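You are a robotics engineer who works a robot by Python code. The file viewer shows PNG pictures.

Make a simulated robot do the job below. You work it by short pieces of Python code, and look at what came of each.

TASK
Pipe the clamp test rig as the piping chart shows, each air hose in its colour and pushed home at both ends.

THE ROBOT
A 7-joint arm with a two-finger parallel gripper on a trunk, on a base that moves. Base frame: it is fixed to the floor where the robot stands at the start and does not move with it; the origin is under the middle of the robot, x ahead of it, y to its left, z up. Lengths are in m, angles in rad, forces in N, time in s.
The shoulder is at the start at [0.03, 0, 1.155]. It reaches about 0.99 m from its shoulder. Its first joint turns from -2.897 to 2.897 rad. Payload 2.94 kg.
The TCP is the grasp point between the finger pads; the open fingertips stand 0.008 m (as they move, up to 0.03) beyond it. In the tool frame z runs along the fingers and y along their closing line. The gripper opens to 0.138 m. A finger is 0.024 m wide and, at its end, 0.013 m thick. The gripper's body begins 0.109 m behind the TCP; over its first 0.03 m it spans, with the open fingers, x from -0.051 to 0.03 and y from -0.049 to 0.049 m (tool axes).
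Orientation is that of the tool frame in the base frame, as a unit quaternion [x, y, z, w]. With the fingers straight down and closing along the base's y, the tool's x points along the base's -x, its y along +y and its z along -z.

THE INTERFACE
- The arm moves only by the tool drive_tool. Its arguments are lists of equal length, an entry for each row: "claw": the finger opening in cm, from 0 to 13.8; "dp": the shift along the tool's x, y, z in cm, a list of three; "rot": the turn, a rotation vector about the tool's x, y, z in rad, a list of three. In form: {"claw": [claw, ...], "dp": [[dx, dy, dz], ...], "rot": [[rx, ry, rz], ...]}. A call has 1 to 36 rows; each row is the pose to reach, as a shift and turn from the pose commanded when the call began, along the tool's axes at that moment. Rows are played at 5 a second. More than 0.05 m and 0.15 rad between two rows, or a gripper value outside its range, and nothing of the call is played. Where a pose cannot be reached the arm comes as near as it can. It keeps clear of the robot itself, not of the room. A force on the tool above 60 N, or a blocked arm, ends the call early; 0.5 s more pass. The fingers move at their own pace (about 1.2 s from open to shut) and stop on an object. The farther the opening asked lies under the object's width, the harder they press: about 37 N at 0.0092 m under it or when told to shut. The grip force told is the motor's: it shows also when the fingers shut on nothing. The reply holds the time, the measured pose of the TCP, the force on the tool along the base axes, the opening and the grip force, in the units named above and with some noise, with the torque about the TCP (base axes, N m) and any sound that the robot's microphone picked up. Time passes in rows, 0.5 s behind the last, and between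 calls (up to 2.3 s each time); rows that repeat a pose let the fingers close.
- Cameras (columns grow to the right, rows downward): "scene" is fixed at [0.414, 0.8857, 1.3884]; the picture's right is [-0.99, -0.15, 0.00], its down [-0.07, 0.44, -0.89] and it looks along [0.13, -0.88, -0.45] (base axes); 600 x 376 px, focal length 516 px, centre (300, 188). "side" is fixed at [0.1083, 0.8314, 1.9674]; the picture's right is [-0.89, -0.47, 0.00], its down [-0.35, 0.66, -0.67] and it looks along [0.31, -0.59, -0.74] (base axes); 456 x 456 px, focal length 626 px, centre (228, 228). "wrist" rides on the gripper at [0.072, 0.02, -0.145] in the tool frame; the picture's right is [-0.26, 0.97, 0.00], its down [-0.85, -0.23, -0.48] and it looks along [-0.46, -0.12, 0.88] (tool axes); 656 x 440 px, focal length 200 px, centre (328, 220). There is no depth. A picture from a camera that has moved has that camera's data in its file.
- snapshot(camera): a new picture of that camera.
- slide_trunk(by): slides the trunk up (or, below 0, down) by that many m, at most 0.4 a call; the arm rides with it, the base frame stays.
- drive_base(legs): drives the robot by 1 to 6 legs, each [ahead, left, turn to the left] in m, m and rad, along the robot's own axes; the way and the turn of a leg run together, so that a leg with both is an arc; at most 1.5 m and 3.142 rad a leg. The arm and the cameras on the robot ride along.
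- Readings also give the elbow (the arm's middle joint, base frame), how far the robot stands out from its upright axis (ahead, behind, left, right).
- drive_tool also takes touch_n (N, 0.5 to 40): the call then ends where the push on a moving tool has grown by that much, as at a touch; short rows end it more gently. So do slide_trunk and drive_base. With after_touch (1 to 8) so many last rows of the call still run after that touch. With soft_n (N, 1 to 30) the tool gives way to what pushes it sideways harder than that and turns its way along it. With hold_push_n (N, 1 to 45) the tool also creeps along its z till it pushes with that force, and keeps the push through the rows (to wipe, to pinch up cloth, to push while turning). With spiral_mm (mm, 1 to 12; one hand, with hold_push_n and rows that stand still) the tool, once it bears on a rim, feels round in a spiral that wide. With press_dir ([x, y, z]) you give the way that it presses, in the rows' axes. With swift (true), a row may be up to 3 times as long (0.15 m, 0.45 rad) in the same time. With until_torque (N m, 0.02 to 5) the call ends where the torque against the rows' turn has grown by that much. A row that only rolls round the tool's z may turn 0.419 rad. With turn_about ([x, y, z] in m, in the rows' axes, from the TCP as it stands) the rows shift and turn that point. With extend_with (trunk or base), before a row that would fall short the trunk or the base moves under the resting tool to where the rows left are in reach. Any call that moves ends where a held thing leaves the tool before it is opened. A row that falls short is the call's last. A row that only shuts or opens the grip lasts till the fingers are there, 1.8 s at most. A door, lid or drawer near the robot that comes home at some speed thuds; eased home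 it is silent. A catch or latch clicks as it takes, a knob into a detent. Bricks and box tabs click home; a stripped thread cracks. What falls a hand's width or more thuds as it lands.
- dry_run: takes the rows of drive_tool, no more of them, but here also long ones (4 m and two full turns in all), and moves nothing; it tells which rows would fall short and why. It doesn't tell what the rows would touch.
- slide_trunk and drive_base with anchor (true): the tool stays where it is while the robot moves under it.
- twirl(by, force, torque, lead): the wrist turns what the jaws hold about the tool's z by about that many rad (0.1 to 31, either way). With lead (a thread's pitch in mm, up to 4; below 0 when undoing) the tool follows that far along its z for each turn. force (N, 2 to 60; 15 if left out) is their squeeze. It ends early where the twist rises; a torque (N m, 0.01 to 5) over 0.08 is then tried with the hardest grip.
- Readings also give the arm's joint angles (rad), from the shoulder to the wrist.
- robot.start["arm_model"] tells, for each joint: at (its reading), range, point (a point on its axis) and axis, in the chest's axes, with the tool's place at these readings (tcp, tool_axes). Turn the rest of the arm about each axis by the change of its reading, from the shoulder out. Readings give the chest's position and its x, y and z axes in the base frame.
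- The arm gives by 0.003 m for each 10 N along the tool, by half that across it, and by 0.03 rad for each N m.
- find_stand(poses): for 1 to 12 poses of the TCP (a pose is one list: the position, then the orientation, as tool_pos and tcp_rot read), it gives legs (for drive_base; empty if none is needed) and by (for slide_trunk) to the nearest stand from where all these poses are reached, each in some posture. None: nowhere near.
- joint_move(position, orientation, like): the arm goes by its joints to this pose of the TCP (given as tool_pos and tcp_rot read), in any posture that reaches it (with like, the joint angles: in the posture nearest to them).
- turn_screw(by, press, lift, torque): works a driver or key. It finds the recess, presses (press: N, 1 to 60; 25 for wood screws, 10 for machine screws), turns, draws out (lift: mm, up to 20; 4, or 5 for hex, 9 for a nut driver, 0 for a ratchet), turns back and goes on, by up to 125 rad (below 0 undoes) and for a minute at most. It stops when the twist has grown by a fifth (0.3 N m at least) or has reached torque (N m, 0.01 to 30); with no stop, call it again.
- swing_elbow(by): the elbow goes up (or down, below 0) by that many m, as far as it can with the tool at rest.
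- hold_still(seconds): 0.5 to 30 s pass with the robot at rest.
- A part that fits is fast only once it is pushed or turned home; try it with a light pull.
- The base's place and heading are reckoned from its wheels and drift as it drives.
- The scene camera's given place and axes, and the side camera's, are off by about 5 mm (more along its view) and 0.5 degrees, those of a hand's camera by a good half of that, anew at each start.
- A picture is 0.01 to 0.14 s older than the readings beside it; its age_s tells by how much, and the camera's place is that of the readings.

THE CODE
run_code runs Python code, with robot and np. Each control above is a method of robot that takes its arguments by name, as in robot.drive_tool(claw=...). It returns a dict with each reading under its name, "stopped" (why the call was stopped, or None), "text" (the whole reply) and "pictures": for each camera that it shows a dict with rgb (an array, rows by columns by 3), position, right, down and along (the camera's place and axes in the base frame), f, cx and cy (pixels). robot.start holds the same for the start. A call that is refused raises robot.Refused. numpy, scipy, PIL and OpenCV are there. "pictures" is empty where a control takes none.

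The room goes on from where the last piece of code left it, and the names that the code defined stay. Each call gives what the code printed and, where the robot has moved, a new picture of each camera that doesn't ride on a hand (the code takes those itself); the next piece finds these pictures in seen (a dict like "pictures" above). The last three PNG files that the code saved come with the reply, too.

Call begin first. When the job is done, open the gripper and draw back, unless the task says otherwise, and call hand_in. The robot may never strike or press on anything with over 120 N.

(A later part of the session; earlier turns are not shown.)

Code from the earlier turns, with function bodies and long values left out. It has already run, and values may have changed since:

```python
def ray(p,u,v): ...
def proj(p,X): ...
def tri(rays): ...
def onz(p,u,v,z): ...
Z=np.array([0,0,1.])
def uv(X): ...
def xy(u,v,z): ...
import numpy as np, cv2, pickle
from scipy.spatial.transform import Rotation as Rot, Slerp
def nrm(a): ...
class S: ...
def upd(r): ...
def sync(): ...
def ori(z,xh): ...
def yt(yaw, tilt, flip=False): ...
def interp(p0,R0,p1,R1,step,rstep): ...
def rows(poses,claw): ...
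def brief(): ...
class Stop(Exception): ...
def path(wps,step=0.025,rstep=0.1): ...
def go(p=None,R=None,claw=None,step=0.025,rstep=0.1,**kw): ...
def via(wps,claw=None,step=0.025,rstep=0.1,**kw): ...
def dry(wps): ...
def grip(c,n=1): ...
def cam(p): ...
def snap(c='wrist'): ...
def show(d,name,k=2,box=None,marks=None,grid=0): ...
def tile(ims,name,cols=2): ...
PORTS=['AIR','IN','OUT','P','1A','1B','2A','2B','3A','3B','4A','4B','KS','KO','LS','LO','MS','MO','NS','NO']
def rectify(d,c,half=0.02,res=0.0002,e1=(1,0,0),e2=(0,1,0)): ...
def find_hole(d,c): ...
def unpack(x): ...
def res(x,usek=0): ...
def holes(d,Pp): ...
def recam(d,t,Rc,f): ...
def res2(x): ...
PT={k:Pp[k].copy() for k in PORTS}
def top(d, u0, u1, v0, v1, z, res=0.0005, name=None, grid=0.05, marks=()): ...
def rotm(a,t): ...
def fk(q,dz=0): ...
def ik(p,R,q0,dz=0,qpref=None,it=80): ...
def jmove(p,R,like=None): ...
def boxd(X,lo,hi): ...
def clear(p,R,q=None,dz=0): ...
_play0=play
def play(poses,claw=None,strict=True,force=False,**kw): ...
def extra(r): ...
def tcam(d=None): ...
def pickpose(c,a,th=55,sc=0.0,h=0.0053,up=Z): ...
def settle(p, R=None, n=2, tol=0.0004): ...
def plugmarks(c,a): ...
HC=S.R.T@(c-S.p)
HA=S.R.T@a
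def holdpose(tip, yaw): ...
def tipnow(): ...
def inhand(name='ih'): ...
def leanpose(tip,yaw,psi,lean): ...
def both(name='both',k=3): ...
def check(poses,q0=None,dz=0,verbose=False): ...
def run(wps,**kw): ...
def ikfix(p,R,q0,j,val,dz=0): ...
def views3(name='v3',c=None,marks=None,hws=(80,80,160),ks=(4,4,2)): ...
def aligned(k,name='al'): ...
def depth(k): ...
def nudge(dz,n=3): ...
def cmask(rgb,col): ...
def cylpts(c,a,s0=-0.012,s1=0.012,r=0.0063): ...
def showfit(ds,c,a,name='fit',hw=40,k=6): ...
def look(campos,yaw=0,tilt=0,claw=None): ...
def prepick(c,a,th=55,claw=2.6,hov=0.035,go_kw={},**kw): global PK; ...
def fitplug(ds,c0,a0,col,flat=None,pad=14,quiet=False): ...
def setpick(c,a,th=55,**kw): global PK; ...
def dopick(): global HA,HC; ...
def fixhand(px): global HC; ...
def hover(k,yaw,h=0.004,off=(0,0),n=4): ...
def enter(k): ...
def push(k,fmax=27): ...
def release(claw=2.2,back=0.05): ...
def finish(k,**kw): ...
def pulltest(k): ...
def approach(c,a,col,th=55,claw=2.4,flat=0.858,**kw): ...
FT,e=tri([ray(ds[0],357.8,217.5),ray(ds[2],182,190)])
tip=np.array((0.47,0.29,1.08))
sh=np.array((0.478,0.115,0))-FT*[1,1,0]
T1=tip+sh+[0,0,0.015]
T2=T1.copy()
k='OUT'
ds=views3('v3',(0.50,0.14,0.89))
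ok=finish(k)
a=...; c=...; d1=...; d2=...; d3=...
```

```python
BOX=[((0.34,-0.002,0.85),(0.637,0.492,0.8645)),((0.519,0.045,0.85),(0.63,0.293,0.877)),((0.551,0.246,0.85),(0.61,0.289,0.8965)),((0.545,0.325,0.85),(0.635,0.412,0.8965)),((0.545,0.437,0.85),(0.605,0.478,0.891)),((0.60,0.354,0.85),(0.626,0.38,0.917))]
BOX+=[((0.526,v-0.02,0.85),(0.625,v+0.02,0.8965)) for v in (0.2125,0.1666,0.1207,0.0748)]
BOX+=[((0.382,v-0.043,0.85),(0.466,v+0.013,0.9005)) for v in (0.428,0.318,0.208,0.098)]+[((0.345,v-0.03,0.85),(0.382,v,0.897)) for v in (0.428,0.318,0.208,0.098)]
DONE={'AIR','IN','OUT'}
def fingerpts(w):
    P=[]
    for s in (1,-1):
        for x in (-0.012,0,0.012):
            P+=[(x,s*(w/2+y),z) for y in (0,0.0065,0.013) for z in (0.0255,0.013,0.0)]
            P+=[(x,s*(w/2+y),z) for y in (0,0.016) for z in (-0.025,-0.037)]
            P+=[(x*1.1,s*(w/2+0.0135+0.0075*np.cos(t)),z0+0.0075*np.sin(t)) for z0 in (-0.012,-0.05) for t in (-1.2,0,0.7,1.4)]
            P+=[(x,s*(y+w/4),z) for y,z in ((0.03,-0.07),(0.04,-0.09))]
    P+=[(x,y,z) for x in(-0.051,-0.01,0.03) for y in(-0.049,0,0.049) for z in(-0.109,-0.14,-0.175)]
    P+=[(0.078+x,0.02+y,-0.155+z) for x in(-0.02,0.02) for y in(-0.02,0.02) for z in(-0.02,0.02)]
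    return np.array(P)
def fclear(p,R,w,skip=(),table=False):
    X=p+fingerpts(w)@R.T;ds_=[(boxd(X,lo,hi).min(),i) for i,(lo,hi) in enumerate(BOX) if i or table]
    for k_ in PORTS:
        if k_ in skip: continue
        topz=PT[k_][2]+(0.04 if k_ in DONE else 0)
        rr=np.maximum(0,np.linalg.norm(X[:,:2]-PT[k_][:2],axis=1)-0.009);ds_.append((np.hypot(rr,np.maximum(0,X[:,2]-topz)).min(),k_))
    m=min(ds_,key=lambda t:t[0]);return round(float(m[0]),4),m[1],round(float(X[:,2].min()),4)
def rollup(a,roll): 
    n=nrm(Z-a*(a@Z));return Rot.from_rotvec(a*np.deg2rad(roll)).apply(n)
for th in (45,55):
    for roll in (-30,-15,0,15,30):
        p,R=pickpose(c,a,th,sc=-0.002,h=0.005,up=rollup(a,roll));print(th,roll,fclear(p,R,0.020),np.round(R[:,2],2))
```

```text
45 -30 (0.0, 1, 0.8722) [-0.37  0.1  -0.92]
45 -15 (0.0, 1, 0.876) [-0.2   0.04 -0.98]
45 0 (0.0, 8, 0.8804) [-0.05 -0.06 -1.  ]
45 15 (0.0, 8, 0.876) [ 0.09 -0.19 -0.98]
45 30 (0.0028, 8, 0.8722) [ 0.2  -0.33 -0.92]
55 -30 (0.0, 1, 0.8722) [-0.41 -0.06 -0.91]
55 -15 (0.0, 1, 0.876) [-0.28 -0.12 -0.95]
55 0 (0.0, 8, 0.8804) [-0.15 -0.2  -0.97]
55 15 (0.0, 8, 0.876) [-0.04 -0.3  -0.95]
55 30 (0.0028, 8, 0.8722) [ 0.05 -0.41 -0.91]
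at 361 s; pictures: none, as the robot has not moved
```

```python
for th in (50,55):
    for roll in (30,35,40,45,50):
        p,R=pickpose(c,a,th,sc=-0.001,h=0.0053,up=rollup(a,roll));print(th,roll,fclear(p,R,0.022),fclear(p-R[:,2]*0.02,R,0.022),np.round(R[:,2],2))
p,R=pickpose(c,a,55,sc=-0.001,h=0.0053,up=rollup(a,42));check(path([(p-R[:,2]*0.06,R),(p,R)]),verbose=True)
```

```text
50 30 (0.0025, 8, 0.871) (0.0119, 8, 0.8894) [ 0.12 -0.37 -0.92]
50 35 (0.0039, 8, 0.8698) (0.0134, 8, 0.8878) [ 0.15 -0.41 -0.9 ]
50 40 (0.0054, 8, 0.8688) (0.0123, 12, 0.8862) [ 0.17 -0.46 -0.87]
50 45 (0.0065, 12, 0.8677) (0.0093, 12, 0.8846) [ 0.19 -0.5  -0.84]
50 50 (0.0077, 12, 0.866) (0.0071, 12, 0.8822) [ 0.2  -0.55 -0.81]
55 30 (0.0025, 8, 0.871) (0.0107, 8, 0.8892) [ 0.05 -0.41 -0.91]
55 35 (0.0039, 8, 0.8698) (0.0122, 8, 0.8876) [ 0.07 -0.45 -0.89]
55 40 (0.0054, 8, 0.8688) (0.0135, 8, 0.8861) [ 0.09 -0.49 -0.87]
55 45 (0.007, 8, 0.8678) (0.0129, 12, 0.8847) [ 0.1  -0.53 -0.84]
55 50 (0.0087, 8, 0.867) (0.0115, 12, 0.8833) [ 0.12 -0.57 -0.81]
chk {'table': 0.056, 'rig': -0.009} err 0.0 minJ6 0.95 minJ2 0.5 lim 0.83 elbow v 0.01 q [-0.33  0.77  0.08  1.7  -0.68  1.01  0.66]
at 361 s; pictures: none, as the robot has not moved
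```

```python
def dopick(dirn=None,over=0.0005):
    global HC,HA
    c,a,p,R=PK;dn=-Z if dirn is None else nrm(dirn)
    go(p-dn*0.012,R,force=True,step=0.012);settle(p-dn*0.012,R)
    r=go(S.cp+dn*(0.012+over),step=0.002,touch_n=3,strict=False);print('down',S.p-p)
    d=snap()
    _play0([(S.cp,S.cR)]*3,0.0);print(brief())
    HC=S.R.T@(c-S.p);HA=S.R.T@a;print('in hand',HC,HA);HC[1]=0.0005;HA[1]=0
    return show(tcam(d),None,8,(290,165,370,250),proj(tcam(),plugmarks(HC,HA)),grid=10)
kw=dict(sc=-0.001,h=0.0053,up=rollup(a,40))
p,R=pickpose(c,a,55,**kw)
go(p-R[:,2]*0.09,R,claw=2.2);go(p-R[:,2]*0.035,force=True,step=0.015);upd(robot.hold_still(seconds=0.5));d5=snap()
c,a=fitplug([d1,d2,d3,d5],c,a,'red');showfit([d5,snap('scene'),snap('side')],c,a)
kw=dict(sc=-0.001,h=0.0053,up=rollup(a,40));setpick(c,a,55,**kw);print(fclear(PK[2],PK[3],0.022))
im0=dopick(PK[3][:,2],0);im1=inhand(None)
go(S.cp+[0,0.02,0.05],step=0.01,force=True);im2=inhand(None);tile([im0,im1,im2],'ih',3)
```

```text
fit c [0.5071 0.1285 0.883 ] a [-0.4478 -0.6052 -0.6581] head -126.5 dip 41.2 score [0.65 0.78 0.61 0.68]
(0.0054, 8, 0.869)
down [0.0007 0.0011 0.001 ]
p=[0.4989 0.1383 0.9049] w=0.0126 g=36.7 F=[ 0.  -0.9  0.9] q=[-0.3   0.75  0.11  1.72 -0.69  0.98  0.63]
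in hand [-0.0061 -0.0003  0.0246] [ 0.5732 -0.0053  0.8194]
at 371 s; pictures: scene, side, fit.png, ih.png
```

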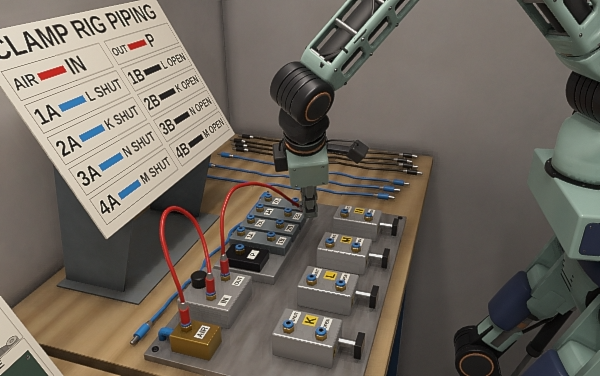

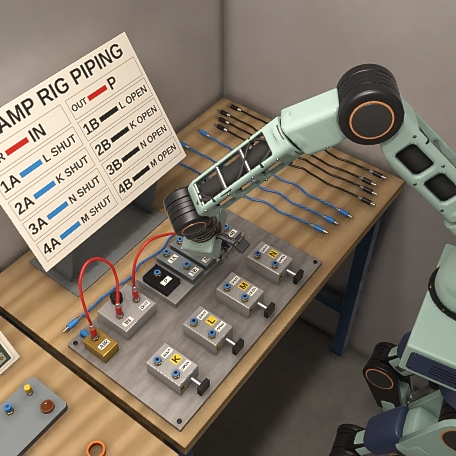

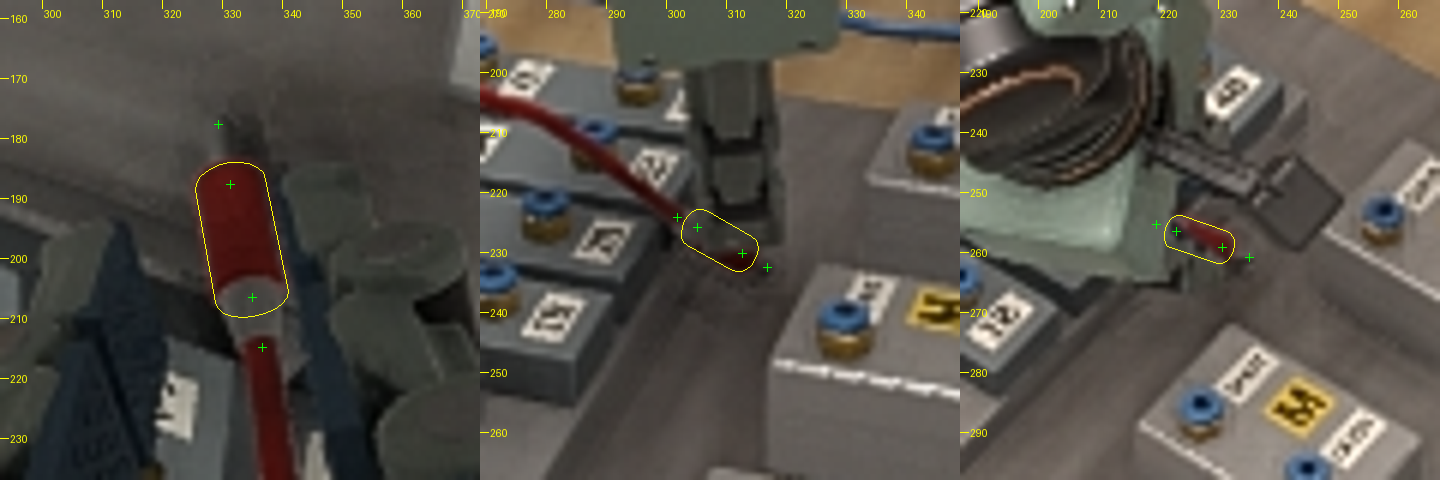

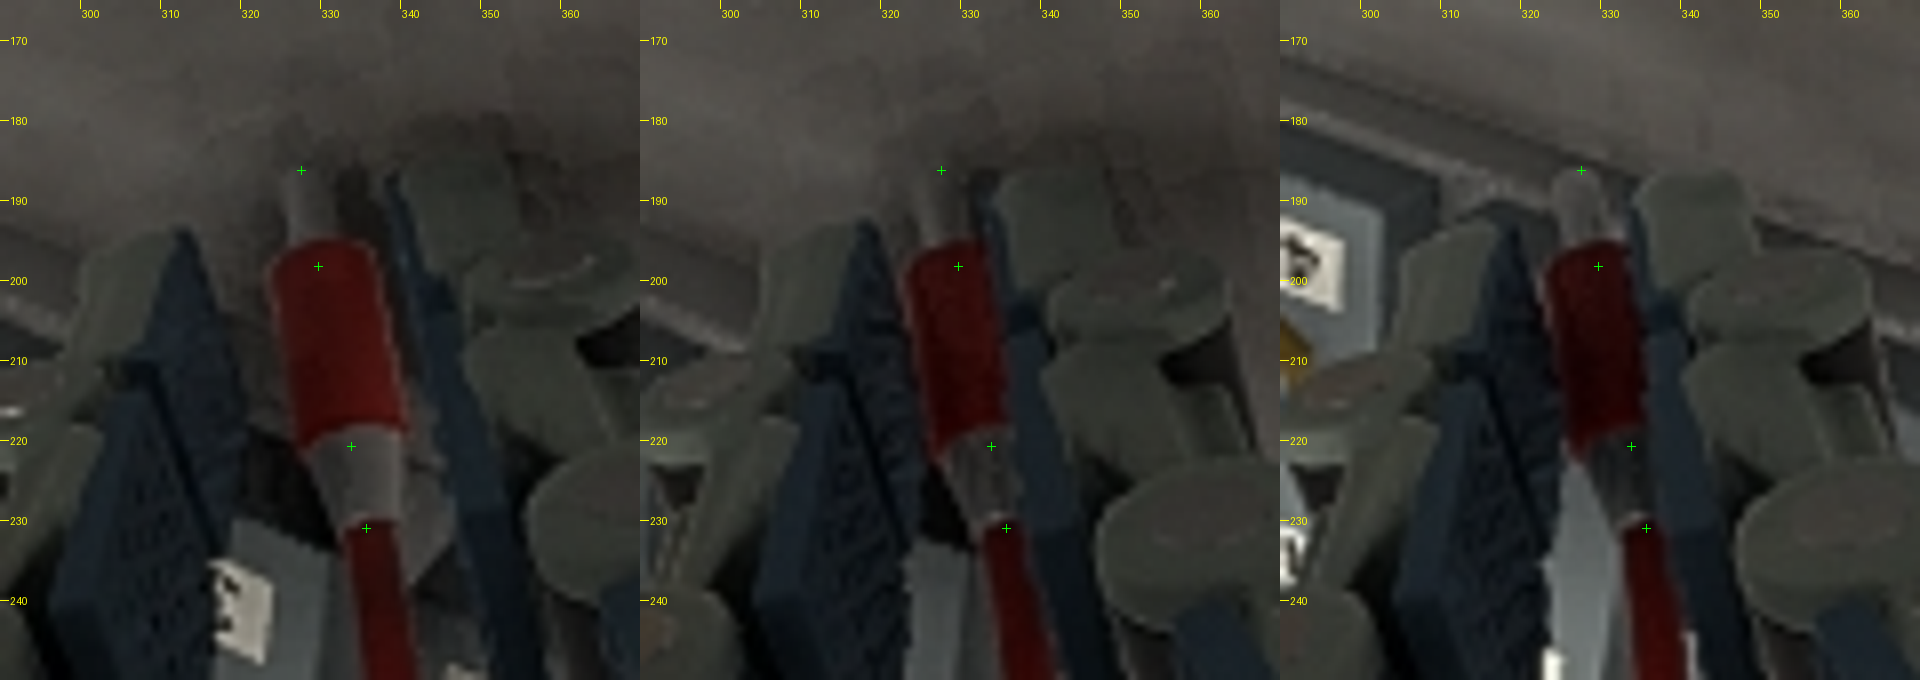

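```python
def natyaw():
    a_=S.R@nrm(HA);ax=np.cross(a_,-Z);Q=Rot.from_rotvec(nrm(ax)*np.arccos(np.clip(a_@-Z,-1,1))).as_matrix();z=Q@S.R[:,2];return np.rad2deg(np.arctan2(z[1],z[0]))
print('natural yaw',natyaw())
fixhand((327.3,186.0))
k='P';YAW=25
wps=[holdpose((0.55,0.21,0.955),YAW),holdpose(PT[k]+[0,0,0.025],YAW)]
run(wps,step=0.01,rstep=0.06);hover(k,YAW)
d=aligned(k);both('b1',2)
```

```text
natural yaw 13.471437675574242
HC [-0.0057  0.0002  0.0248]
chk {'rig': 0.052} err 0.0 minJ6 0.03 minJ2 0.34 lim 0.39 elbow v 0.03 q [-0.2   0.49  0.1   1.98 -0.64  0.07  0.62]
p=[0.5711 0.2619 0.978 ] w=0.0126 g=36.6 F=[-0.1 -0.2 -1.2] q=[-0.21  0.5   0.09  1.98 -0.61  0.08  0.6 ] elbow [0.22 0.08 1.46]
hover tip-port [-0.4 -1.1  2.4] mm axis [-0.3 -0.2] F=[-0.9 -0.9  0.7]
at 380 s; pictures: scene, side, al.png, b1.png
```

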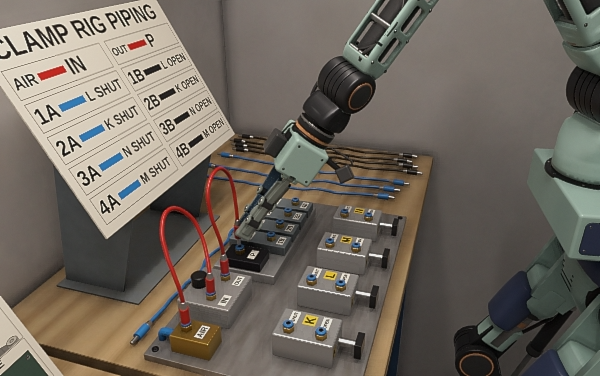

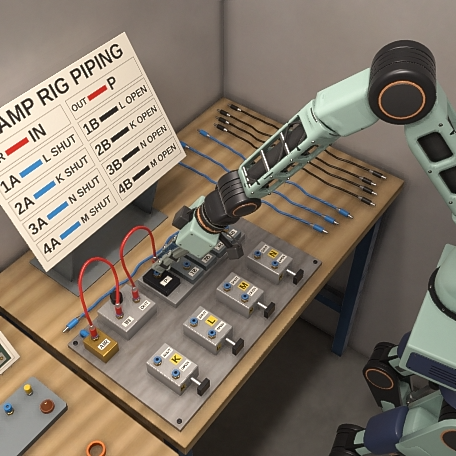

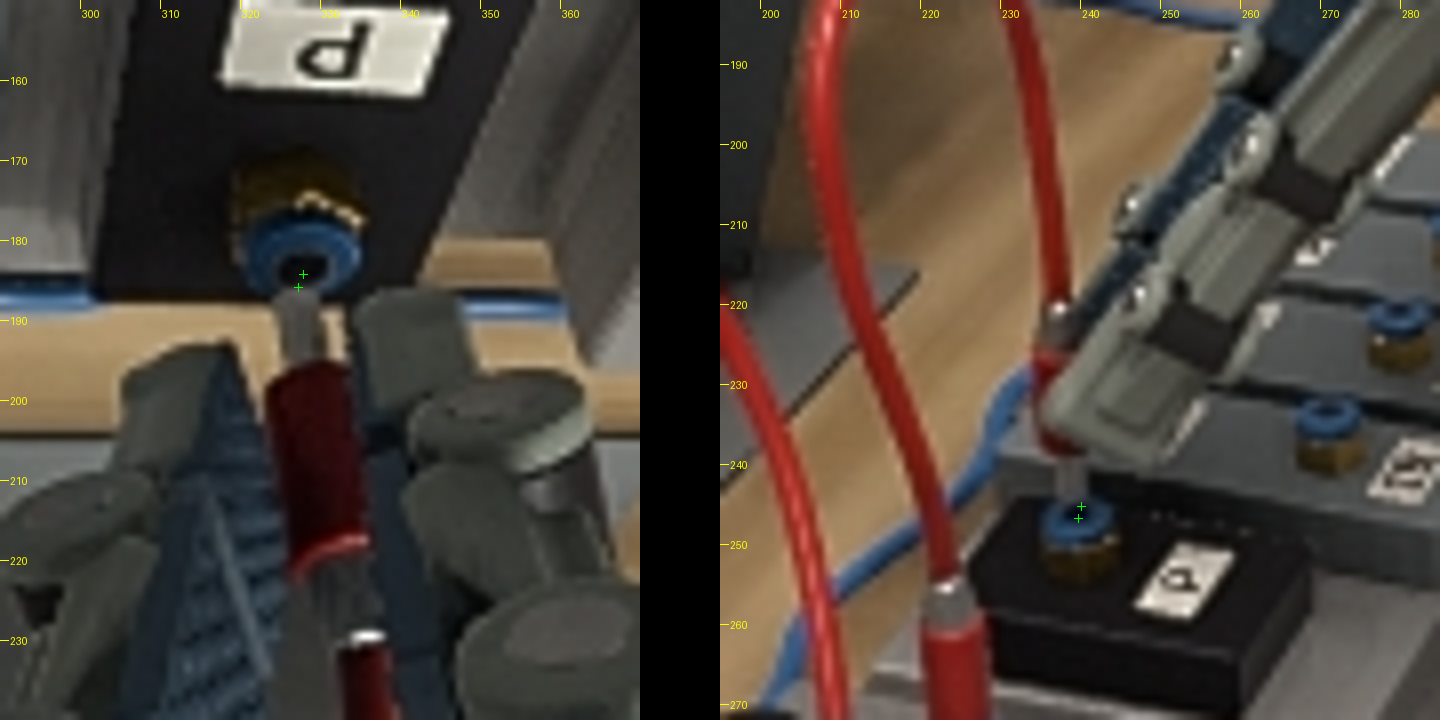

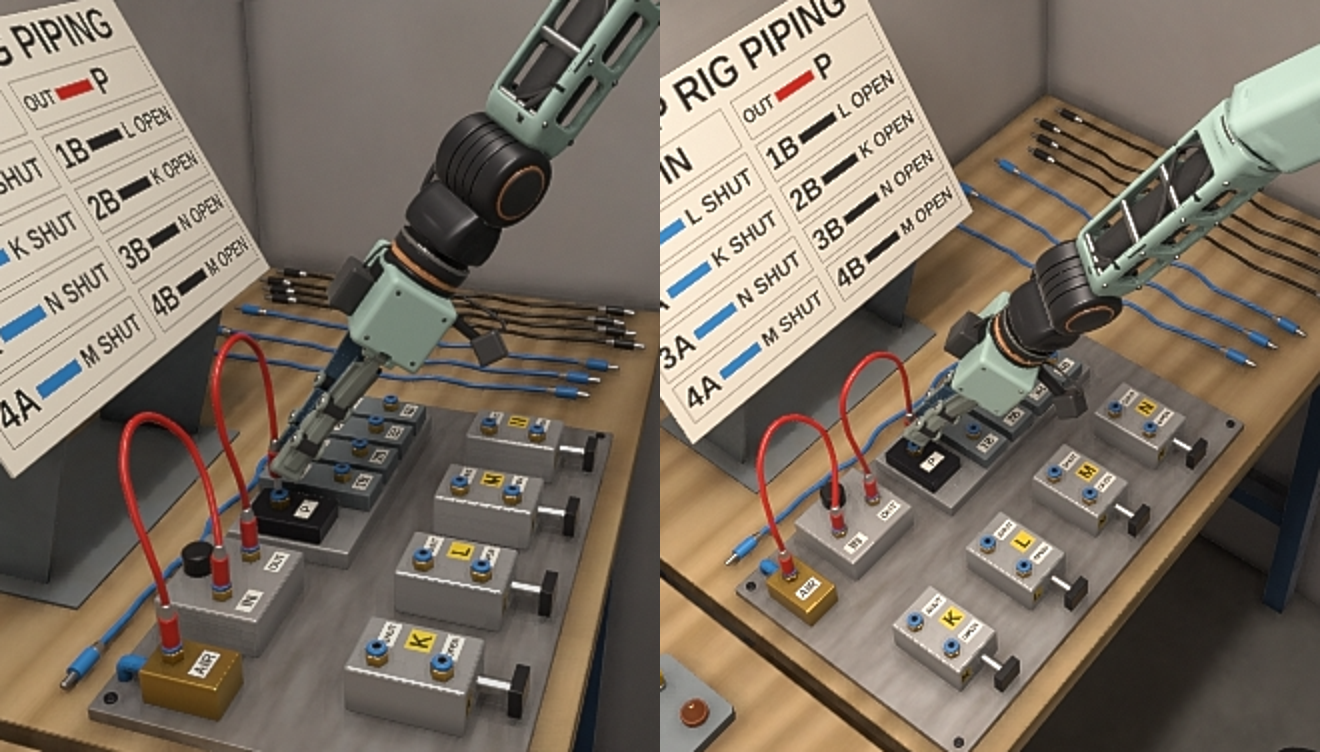

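```python
ok=finish(k)
if ok: DONE.add(k);go(S.cp+[-0.02,-0.02,0.03])
both('b1',2)
```

```text
>> stopped in row 8: the force on the tool changed by as much as was asked; the commanded pose now lies on the row's line, as far along as the tool got
enter tip-port [-0.7 -1.5 -0.4] mm axis [-0.1 -0.1] F=[-0.8 -0.4  0.4]
ON RIM
at 382 s; pictures: scene, side, b1.png
```

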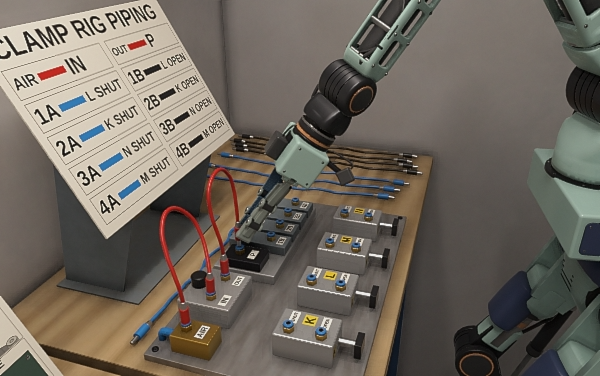

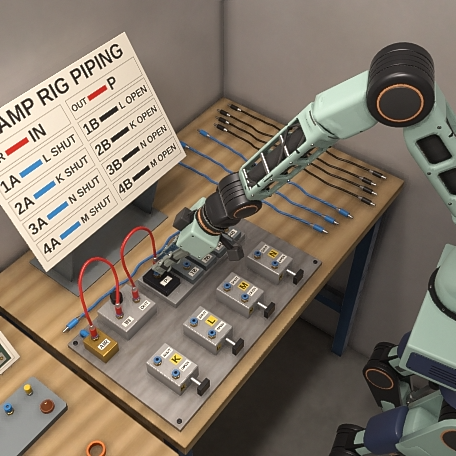

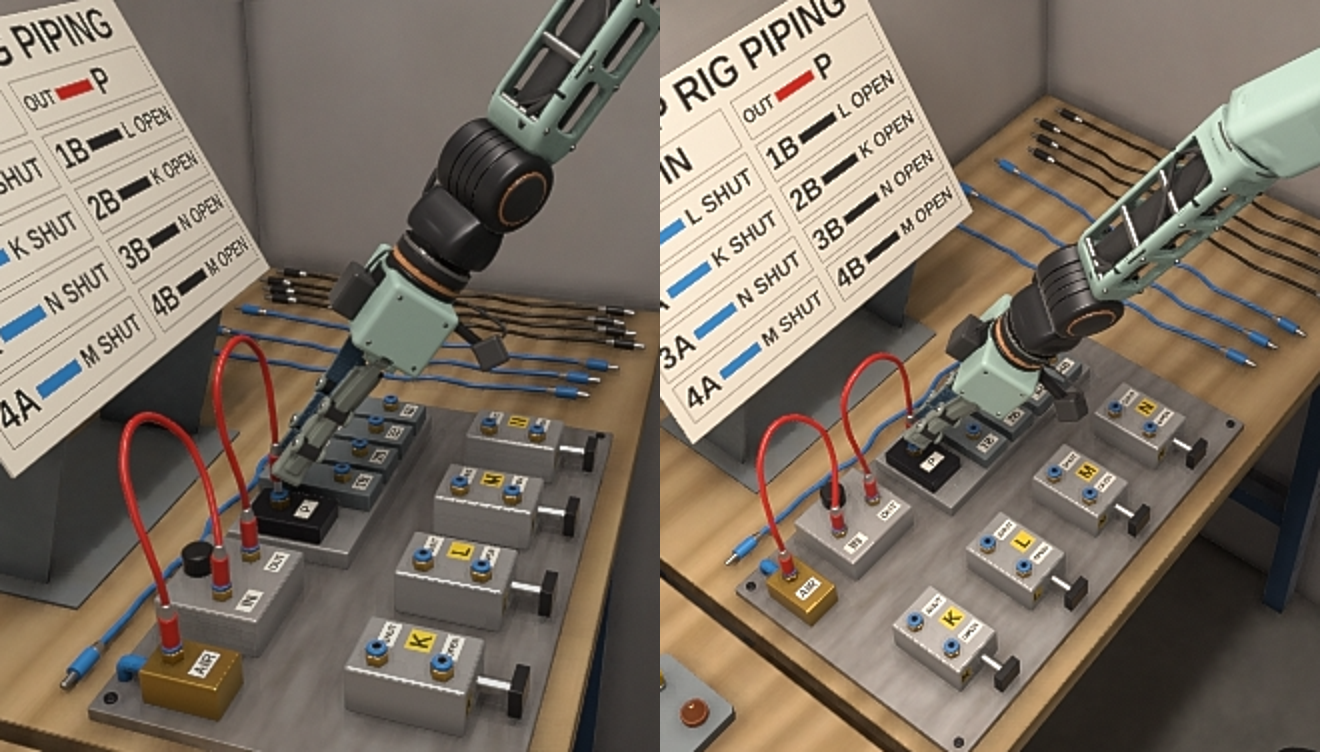

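```python
def finish(k,yaw,tries=3,**kw):
    off=np.zeros(2)
    for t in range(tries):
        z=enter(k)
        if z<-0.003: break
        e=(tipnow()-PT[k])[:2];print('ON RIM',e)
        if t==tries-1: return False
        go(S.cp+[0,0,0.004],force=True);off=np.clip(off-0.5*e,-0.001,0.001);hover(k,yaw,0.003,off)
    if not push(k): return False
    if not pulltest(k): print('PULL FAILED');return False
    release(**kw);DONE.add(k);print(k,'done');return True
go(S.cp+[0,0,0.004],force=True);hover(k,YAW,0.003,(0.0002,0.0005));d=aligned(k)
ok=finish(k,YAW)
if ok: go(S.cp+[-0.02,-0.02,0.03])
both('b1',2)
```

```text
hover tip-port [2.6 0.8 1.8] mm axis [-0.1 -0.2] F=[-0.4 -0.9  0.6]
  >> stopped in row 6: the force on the tool changed by as much as was asked; the commanded pose now lies on the row's line, as far along as the tool got
enter tip-port [ 2.   0.9 -0.1] mm axis [-0.1 -0.1] F=[-0.   0.3  0. ]
ON RIM [0.002  0.0009]
hover tip-port [-0.9 -0.8  2.6] mm axis [0.1 0.3] F=[ 1.5 -1.1 -0.3]
  >> stopped in row 7: the force on the tool changed by as much as was asked; the commanded pose now lies on the row's line, as far along as the tool got
enter tip-port [-1.5 -0.8 -1.8] mm axis [-0.1  0.2] F=[-3.7 -1.3 -0.6]
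ON RIM [-0.0015 -0.0008]
hover tip-port [ 0.7 -1.2  3.1] mm axis [-0.   0.3] F=[-0.9  0.9 -0.3]
  >> stopped in row 8: the force on the tool changed by as much as was asked; the commanded pose now lies on the row's line, as far along as the tool got
enter tip-port [ 0.  -0.4 -1.2] mm axis [0.5 0.5] F=[-0.3 -0.   0.9]
ON RIM [ 0.     -0.0004]
at 396 s; pictures: scene, side, al.png, b1.png
```

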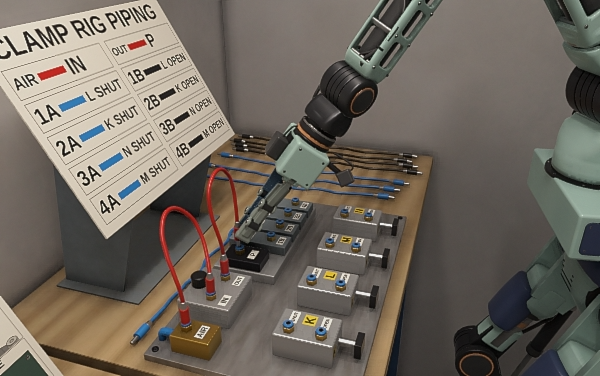

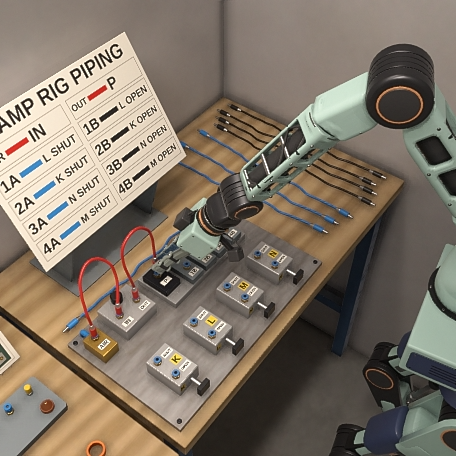

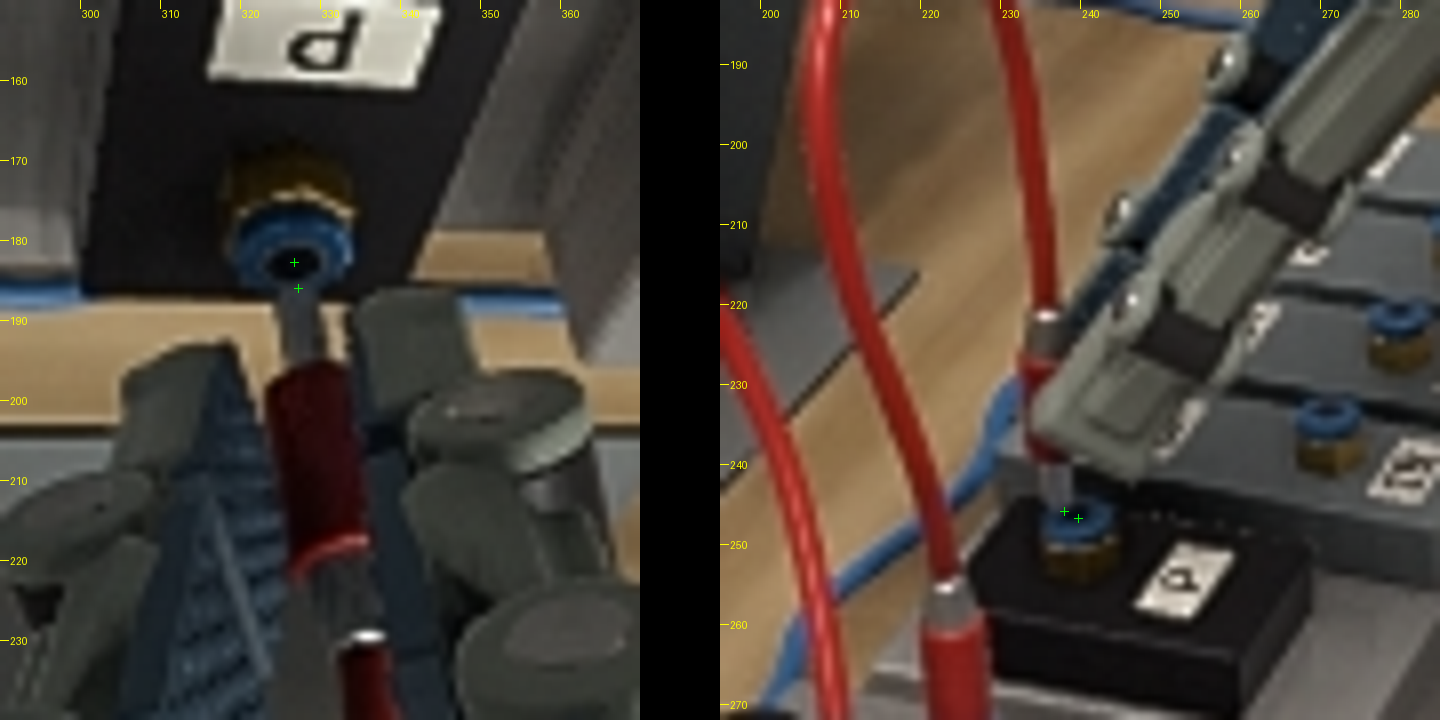

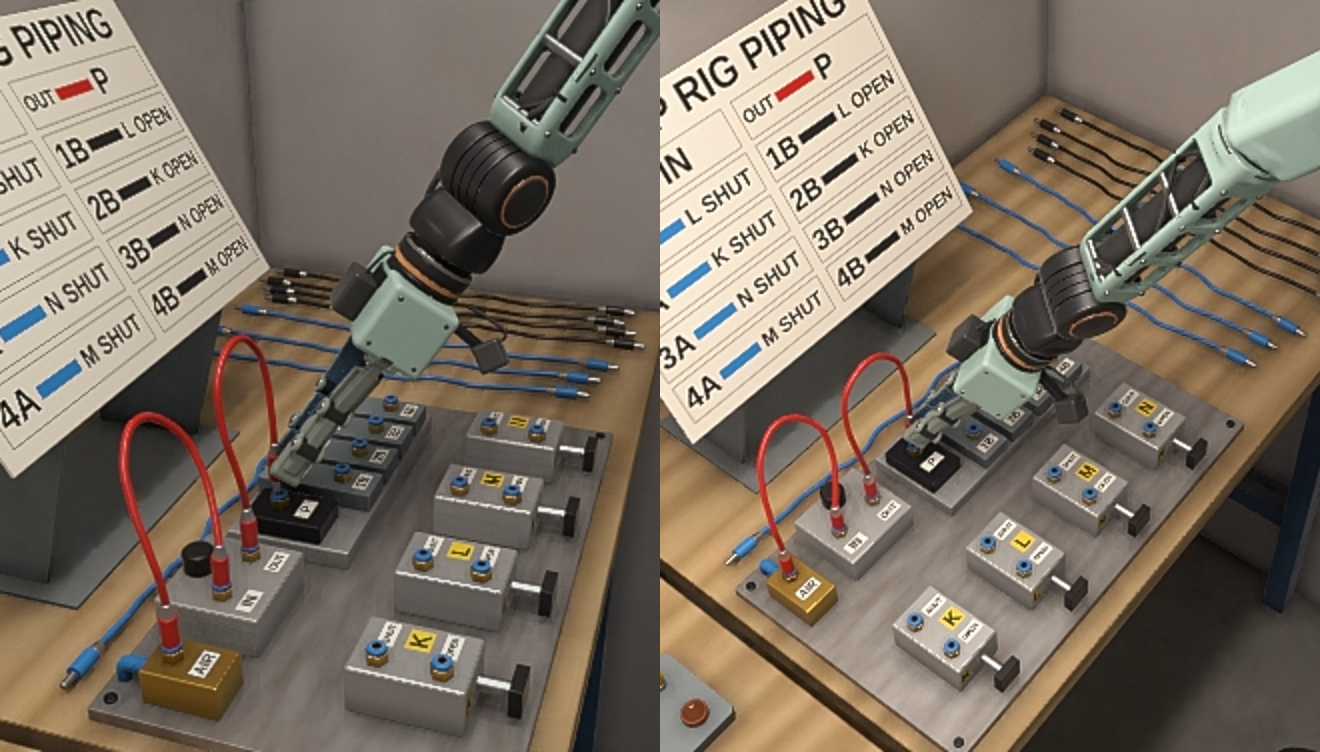

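```python
def spiral(k,mm=3,F=9):
    r=upd(robot.drive_tool(**rows([(S.cp,S.cR)]*3,0.0),hold_push_n=F,spiral_mm=mm,press_dir=(S.cR.T@(-Z)).tolist()));sync()
    print('spiral',depth(k),extra(r),r['stopped']);return (tipnow()-PT[k])[2]
z=spiral(k);d=aligned(k)
```

```text
spiral tip-port [ -1.5  -0.2 -11.1] mm axis [2.8 0.7] F=[-2.7 -1.1  1.4] the tool went since the first touch: [-0.0038, 0.0013, -0.0096] | stopped in row 3: it sank and bears again, or is held from two sides; the commanded pose is now the measured one stopped in row 3: it sank and bears again, or is held from two sides; the commanded pose is now the measured one
at 405 s; pictures: scene, side, al.png
```

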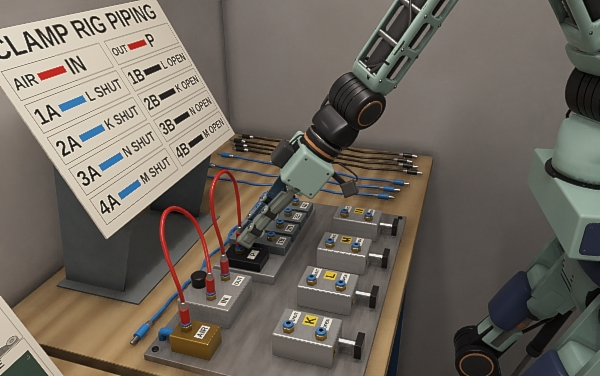

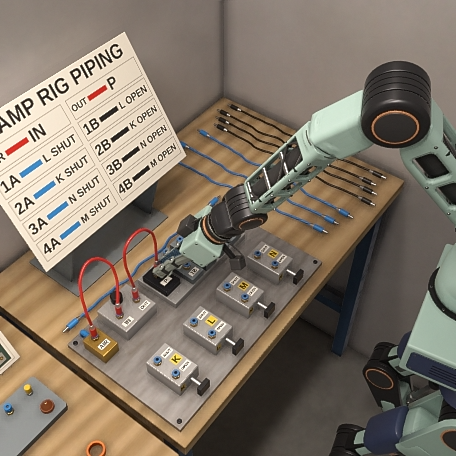

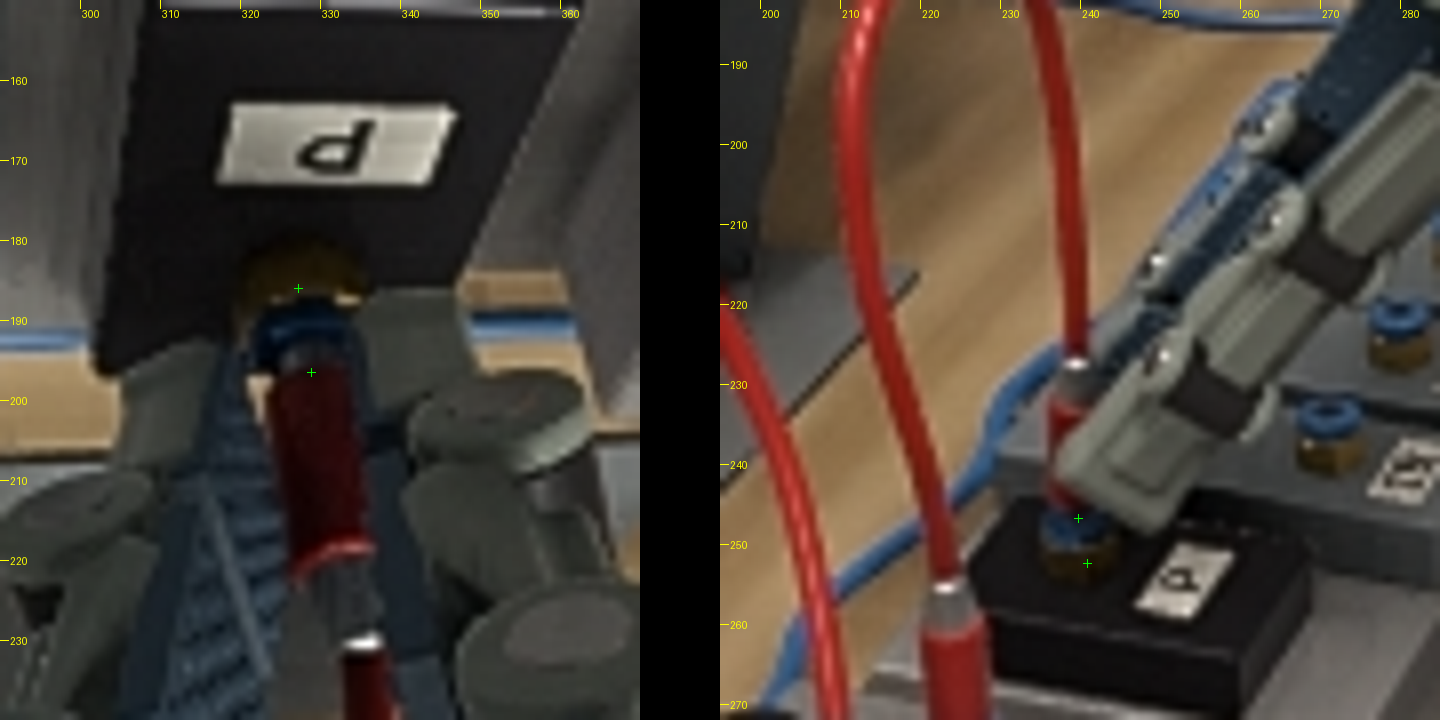

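```python
def straighten(k,yaw):
    t=tipnow();mid=t-S.R@nrm(HA)*0.006
    p,R=holdpose(mid-Z*0.006,yaw);_play0(interp(S.cp,S.cR,p,R,0.002,0.02)+[(p,R)]);print('straight',depth(k))
def finish(k,yaw,**kw):
    z=enter(k)
    if z>-0.003:
        print('ON RIM');z=spiral(k)
        if z>-0.004: return False
        straighten(k,yaw)
    return finish2(k,**kw)
def finish2(k,**kw):
    if not push(k): return False
    if not pulltest(k): print('PULL FAILED');return False
    release(**kw);DONE.add(k);print(k,'done');return True
straighten(k,YAW);ok=finish2(k)
if ok: go(S.cp+[-0.02,-0.02,0.03])
both('b1',2)
```

```text
straight tip-port [-1.8 -0.  -9.3] mm axis [ 0.1 -0.1] F=[-0.6 -0.2  2.4]
   tip-port [ -0.2  -0.1 -11.2] mm axis [0.7 0.2] F=[-3.3 -2.7 14.6] 
   tip-port [ -1.6  -0.6 -13.7] mm axis [0.6 0.3] F=[-2.5 -1.7 12.1] heard: snap
bottom tip-port [ -0.9  -0.6 -15.9] mm axis [0.8 0.3] F=[-4.  -1.5 17.4] SNAP
pull [-0.48, -0.07, -5.22] moved 0.2 
reseat tip-port [ -1.   -0.7 -15.9] mm axis [0.7 0.2] F=[-5.1 -3.7 13. ] 
P done
at 419 s; pictures: scene, side, b1.png
```

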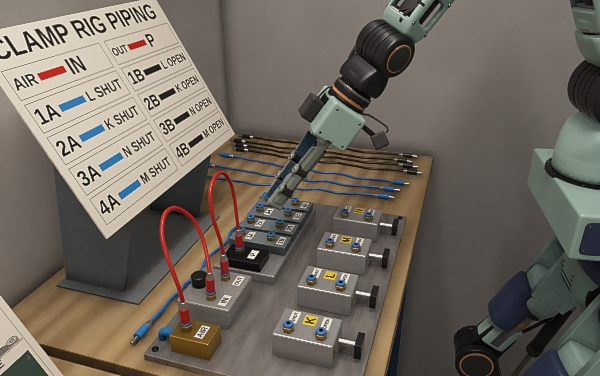

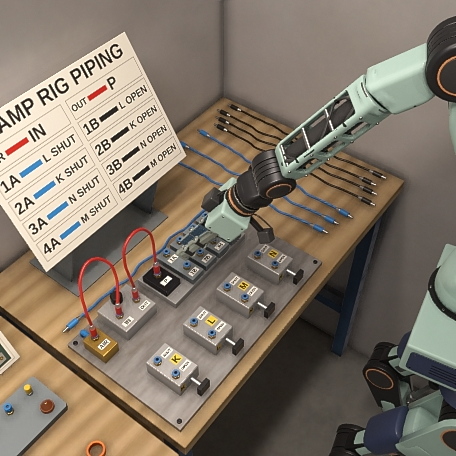

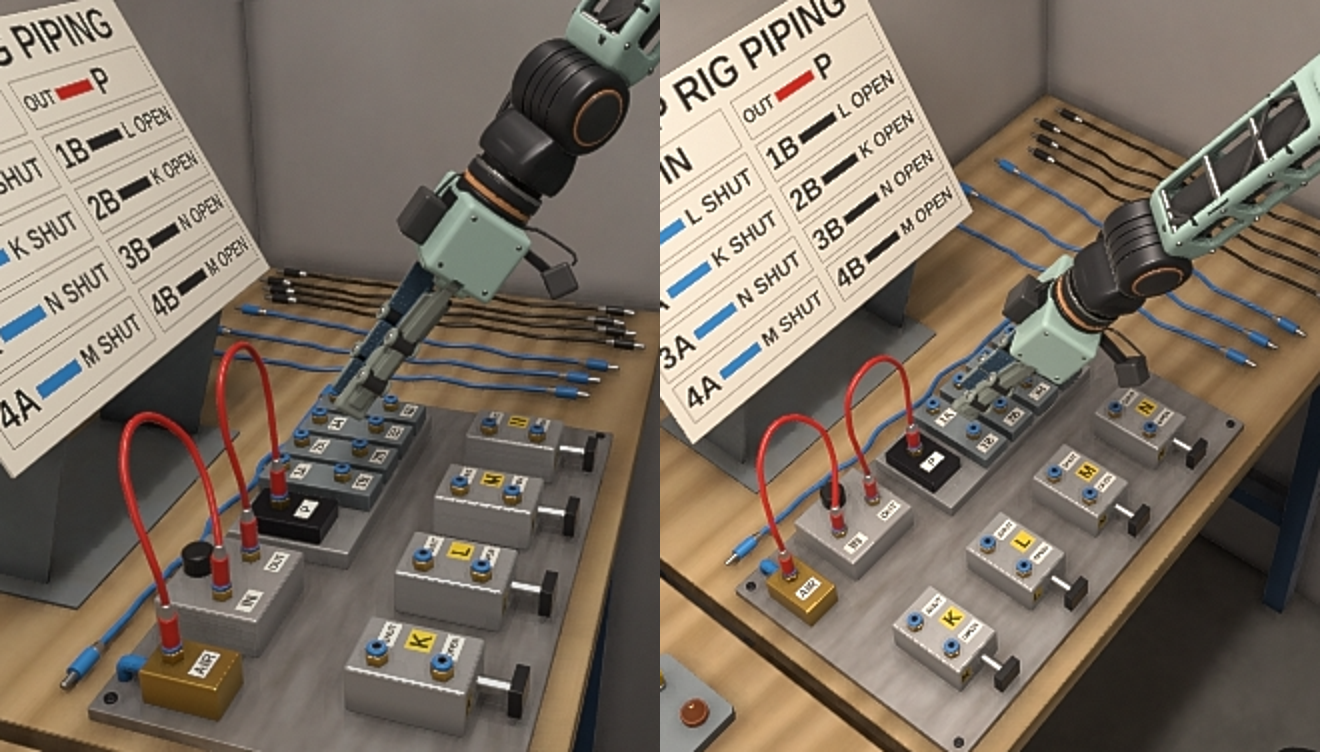

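```python
c=np.array((0.399,-0.096,0.858));a=nrm((-1,-0.05,0))
p,R=pickpose(c,a)
run([((0.49,0.15,1.04),yt(10,15)),((0.45,-0.03,1.02),yt(0,-15)),(p+[0,0,0.07],R)])
d=approach(c,a,'blue',claw=2.4)
```

```text
chk {} err 0.0 minJ6 0.19 minJ2 0.27 lim 0.18 elbow v -0.08 q [ 0.45  1.05  0.25  1.26 -0.31  1.82 -0.02]
p=[ 0.4134 -0.0964  0.9491] w=0.0215 g=0.1 F=[0.1 0.3 0.1] q=[ 0.44  1.06  0.24  1.25 -0.3   1.83 -0.03] elbow [ 0.35 -0.08  1.31]
p=[ 0.4121 -0.0944  0.9142] w=0.0243 g=0.1 F=[-0.7  0.2 -0.4] q=[ 0.44  1.11  0.23  1.24 -0.3   1.78 -0.02]
fit c [ 0.4009 -0.0905  0.858 ] a [-0.9996 -0.0275  0.    ] head -178.4 dip -0.0 score [0.89]
at 425 s; pictures: scene, side, pre.png
```

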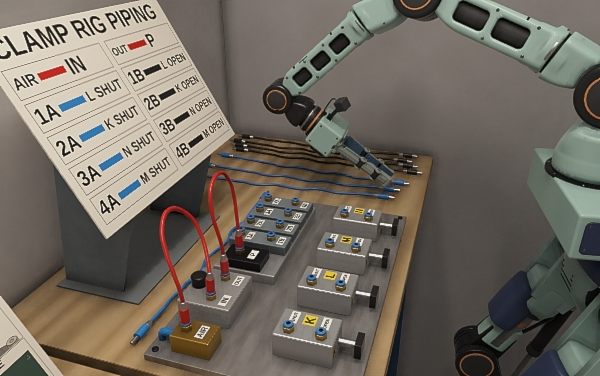

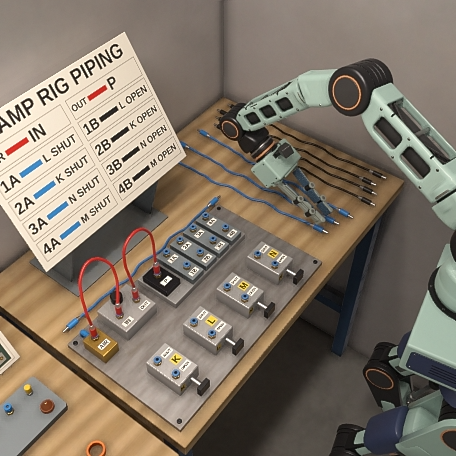

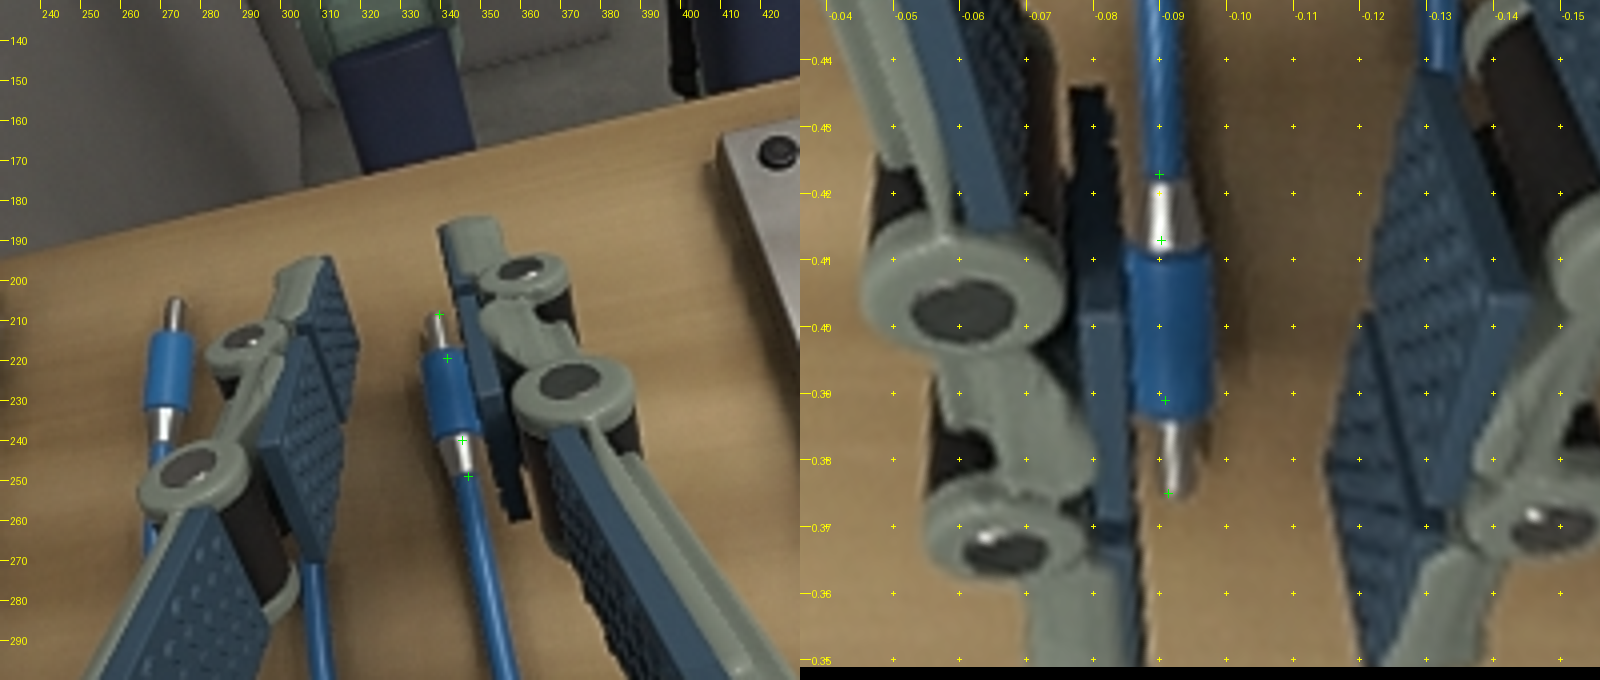

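```python
setpick(PK[0]+[0,-0.001,0],PK[1])
im0=dopick();im1=inhand(None)
go(S.cp+[0,0,0.03],step=0.01)
wps=[((0.43,-0.10,1.02),yt(180,30,True)),((0.45,-0.13,1.15),yt(0,-15)),((0.45,-0.14,1.27),yt(0,-8))]
run(wps,step=0.015,rstep=0.07);upd(robot.hold_still(seconds=2))
im2=inhand(None);tile([im0,im1,im2],'ih',3);both('b1',2)
```

```text
down [-0.0026  0.0018  0.0009]
p=[ 0.4122 -0.0893  0.8781] w=0.0135 g=36.7 F=[0.3 0.5 0.9] q=[ 0.43  1.18  0.22  1.21 -0.3   1.74 -0.  ]
in hand [-0.0099 -0.0017  0.0209] [0.5757 0.0052 0.8177]
chk {} err 0.0 minJ6 1.5 minJ2 0.29 lim 0.26 elbow v -0.08 q [ 0.69  0.29  0.31  1.25 -0.12  1.75 -0.24]
p=[ 0.4538 -0.1385  1.27  ] w=0.0135 g=37.1 F=[ 0.4 -0.  -1.2] q=[ 0.66  0.3   0.28  1.24 -0.13  1.75 -0.24] elbow [ 0.15 -0.05  1.49]
at 440 s; pictures: scene, side, ih.png, b1.png
```

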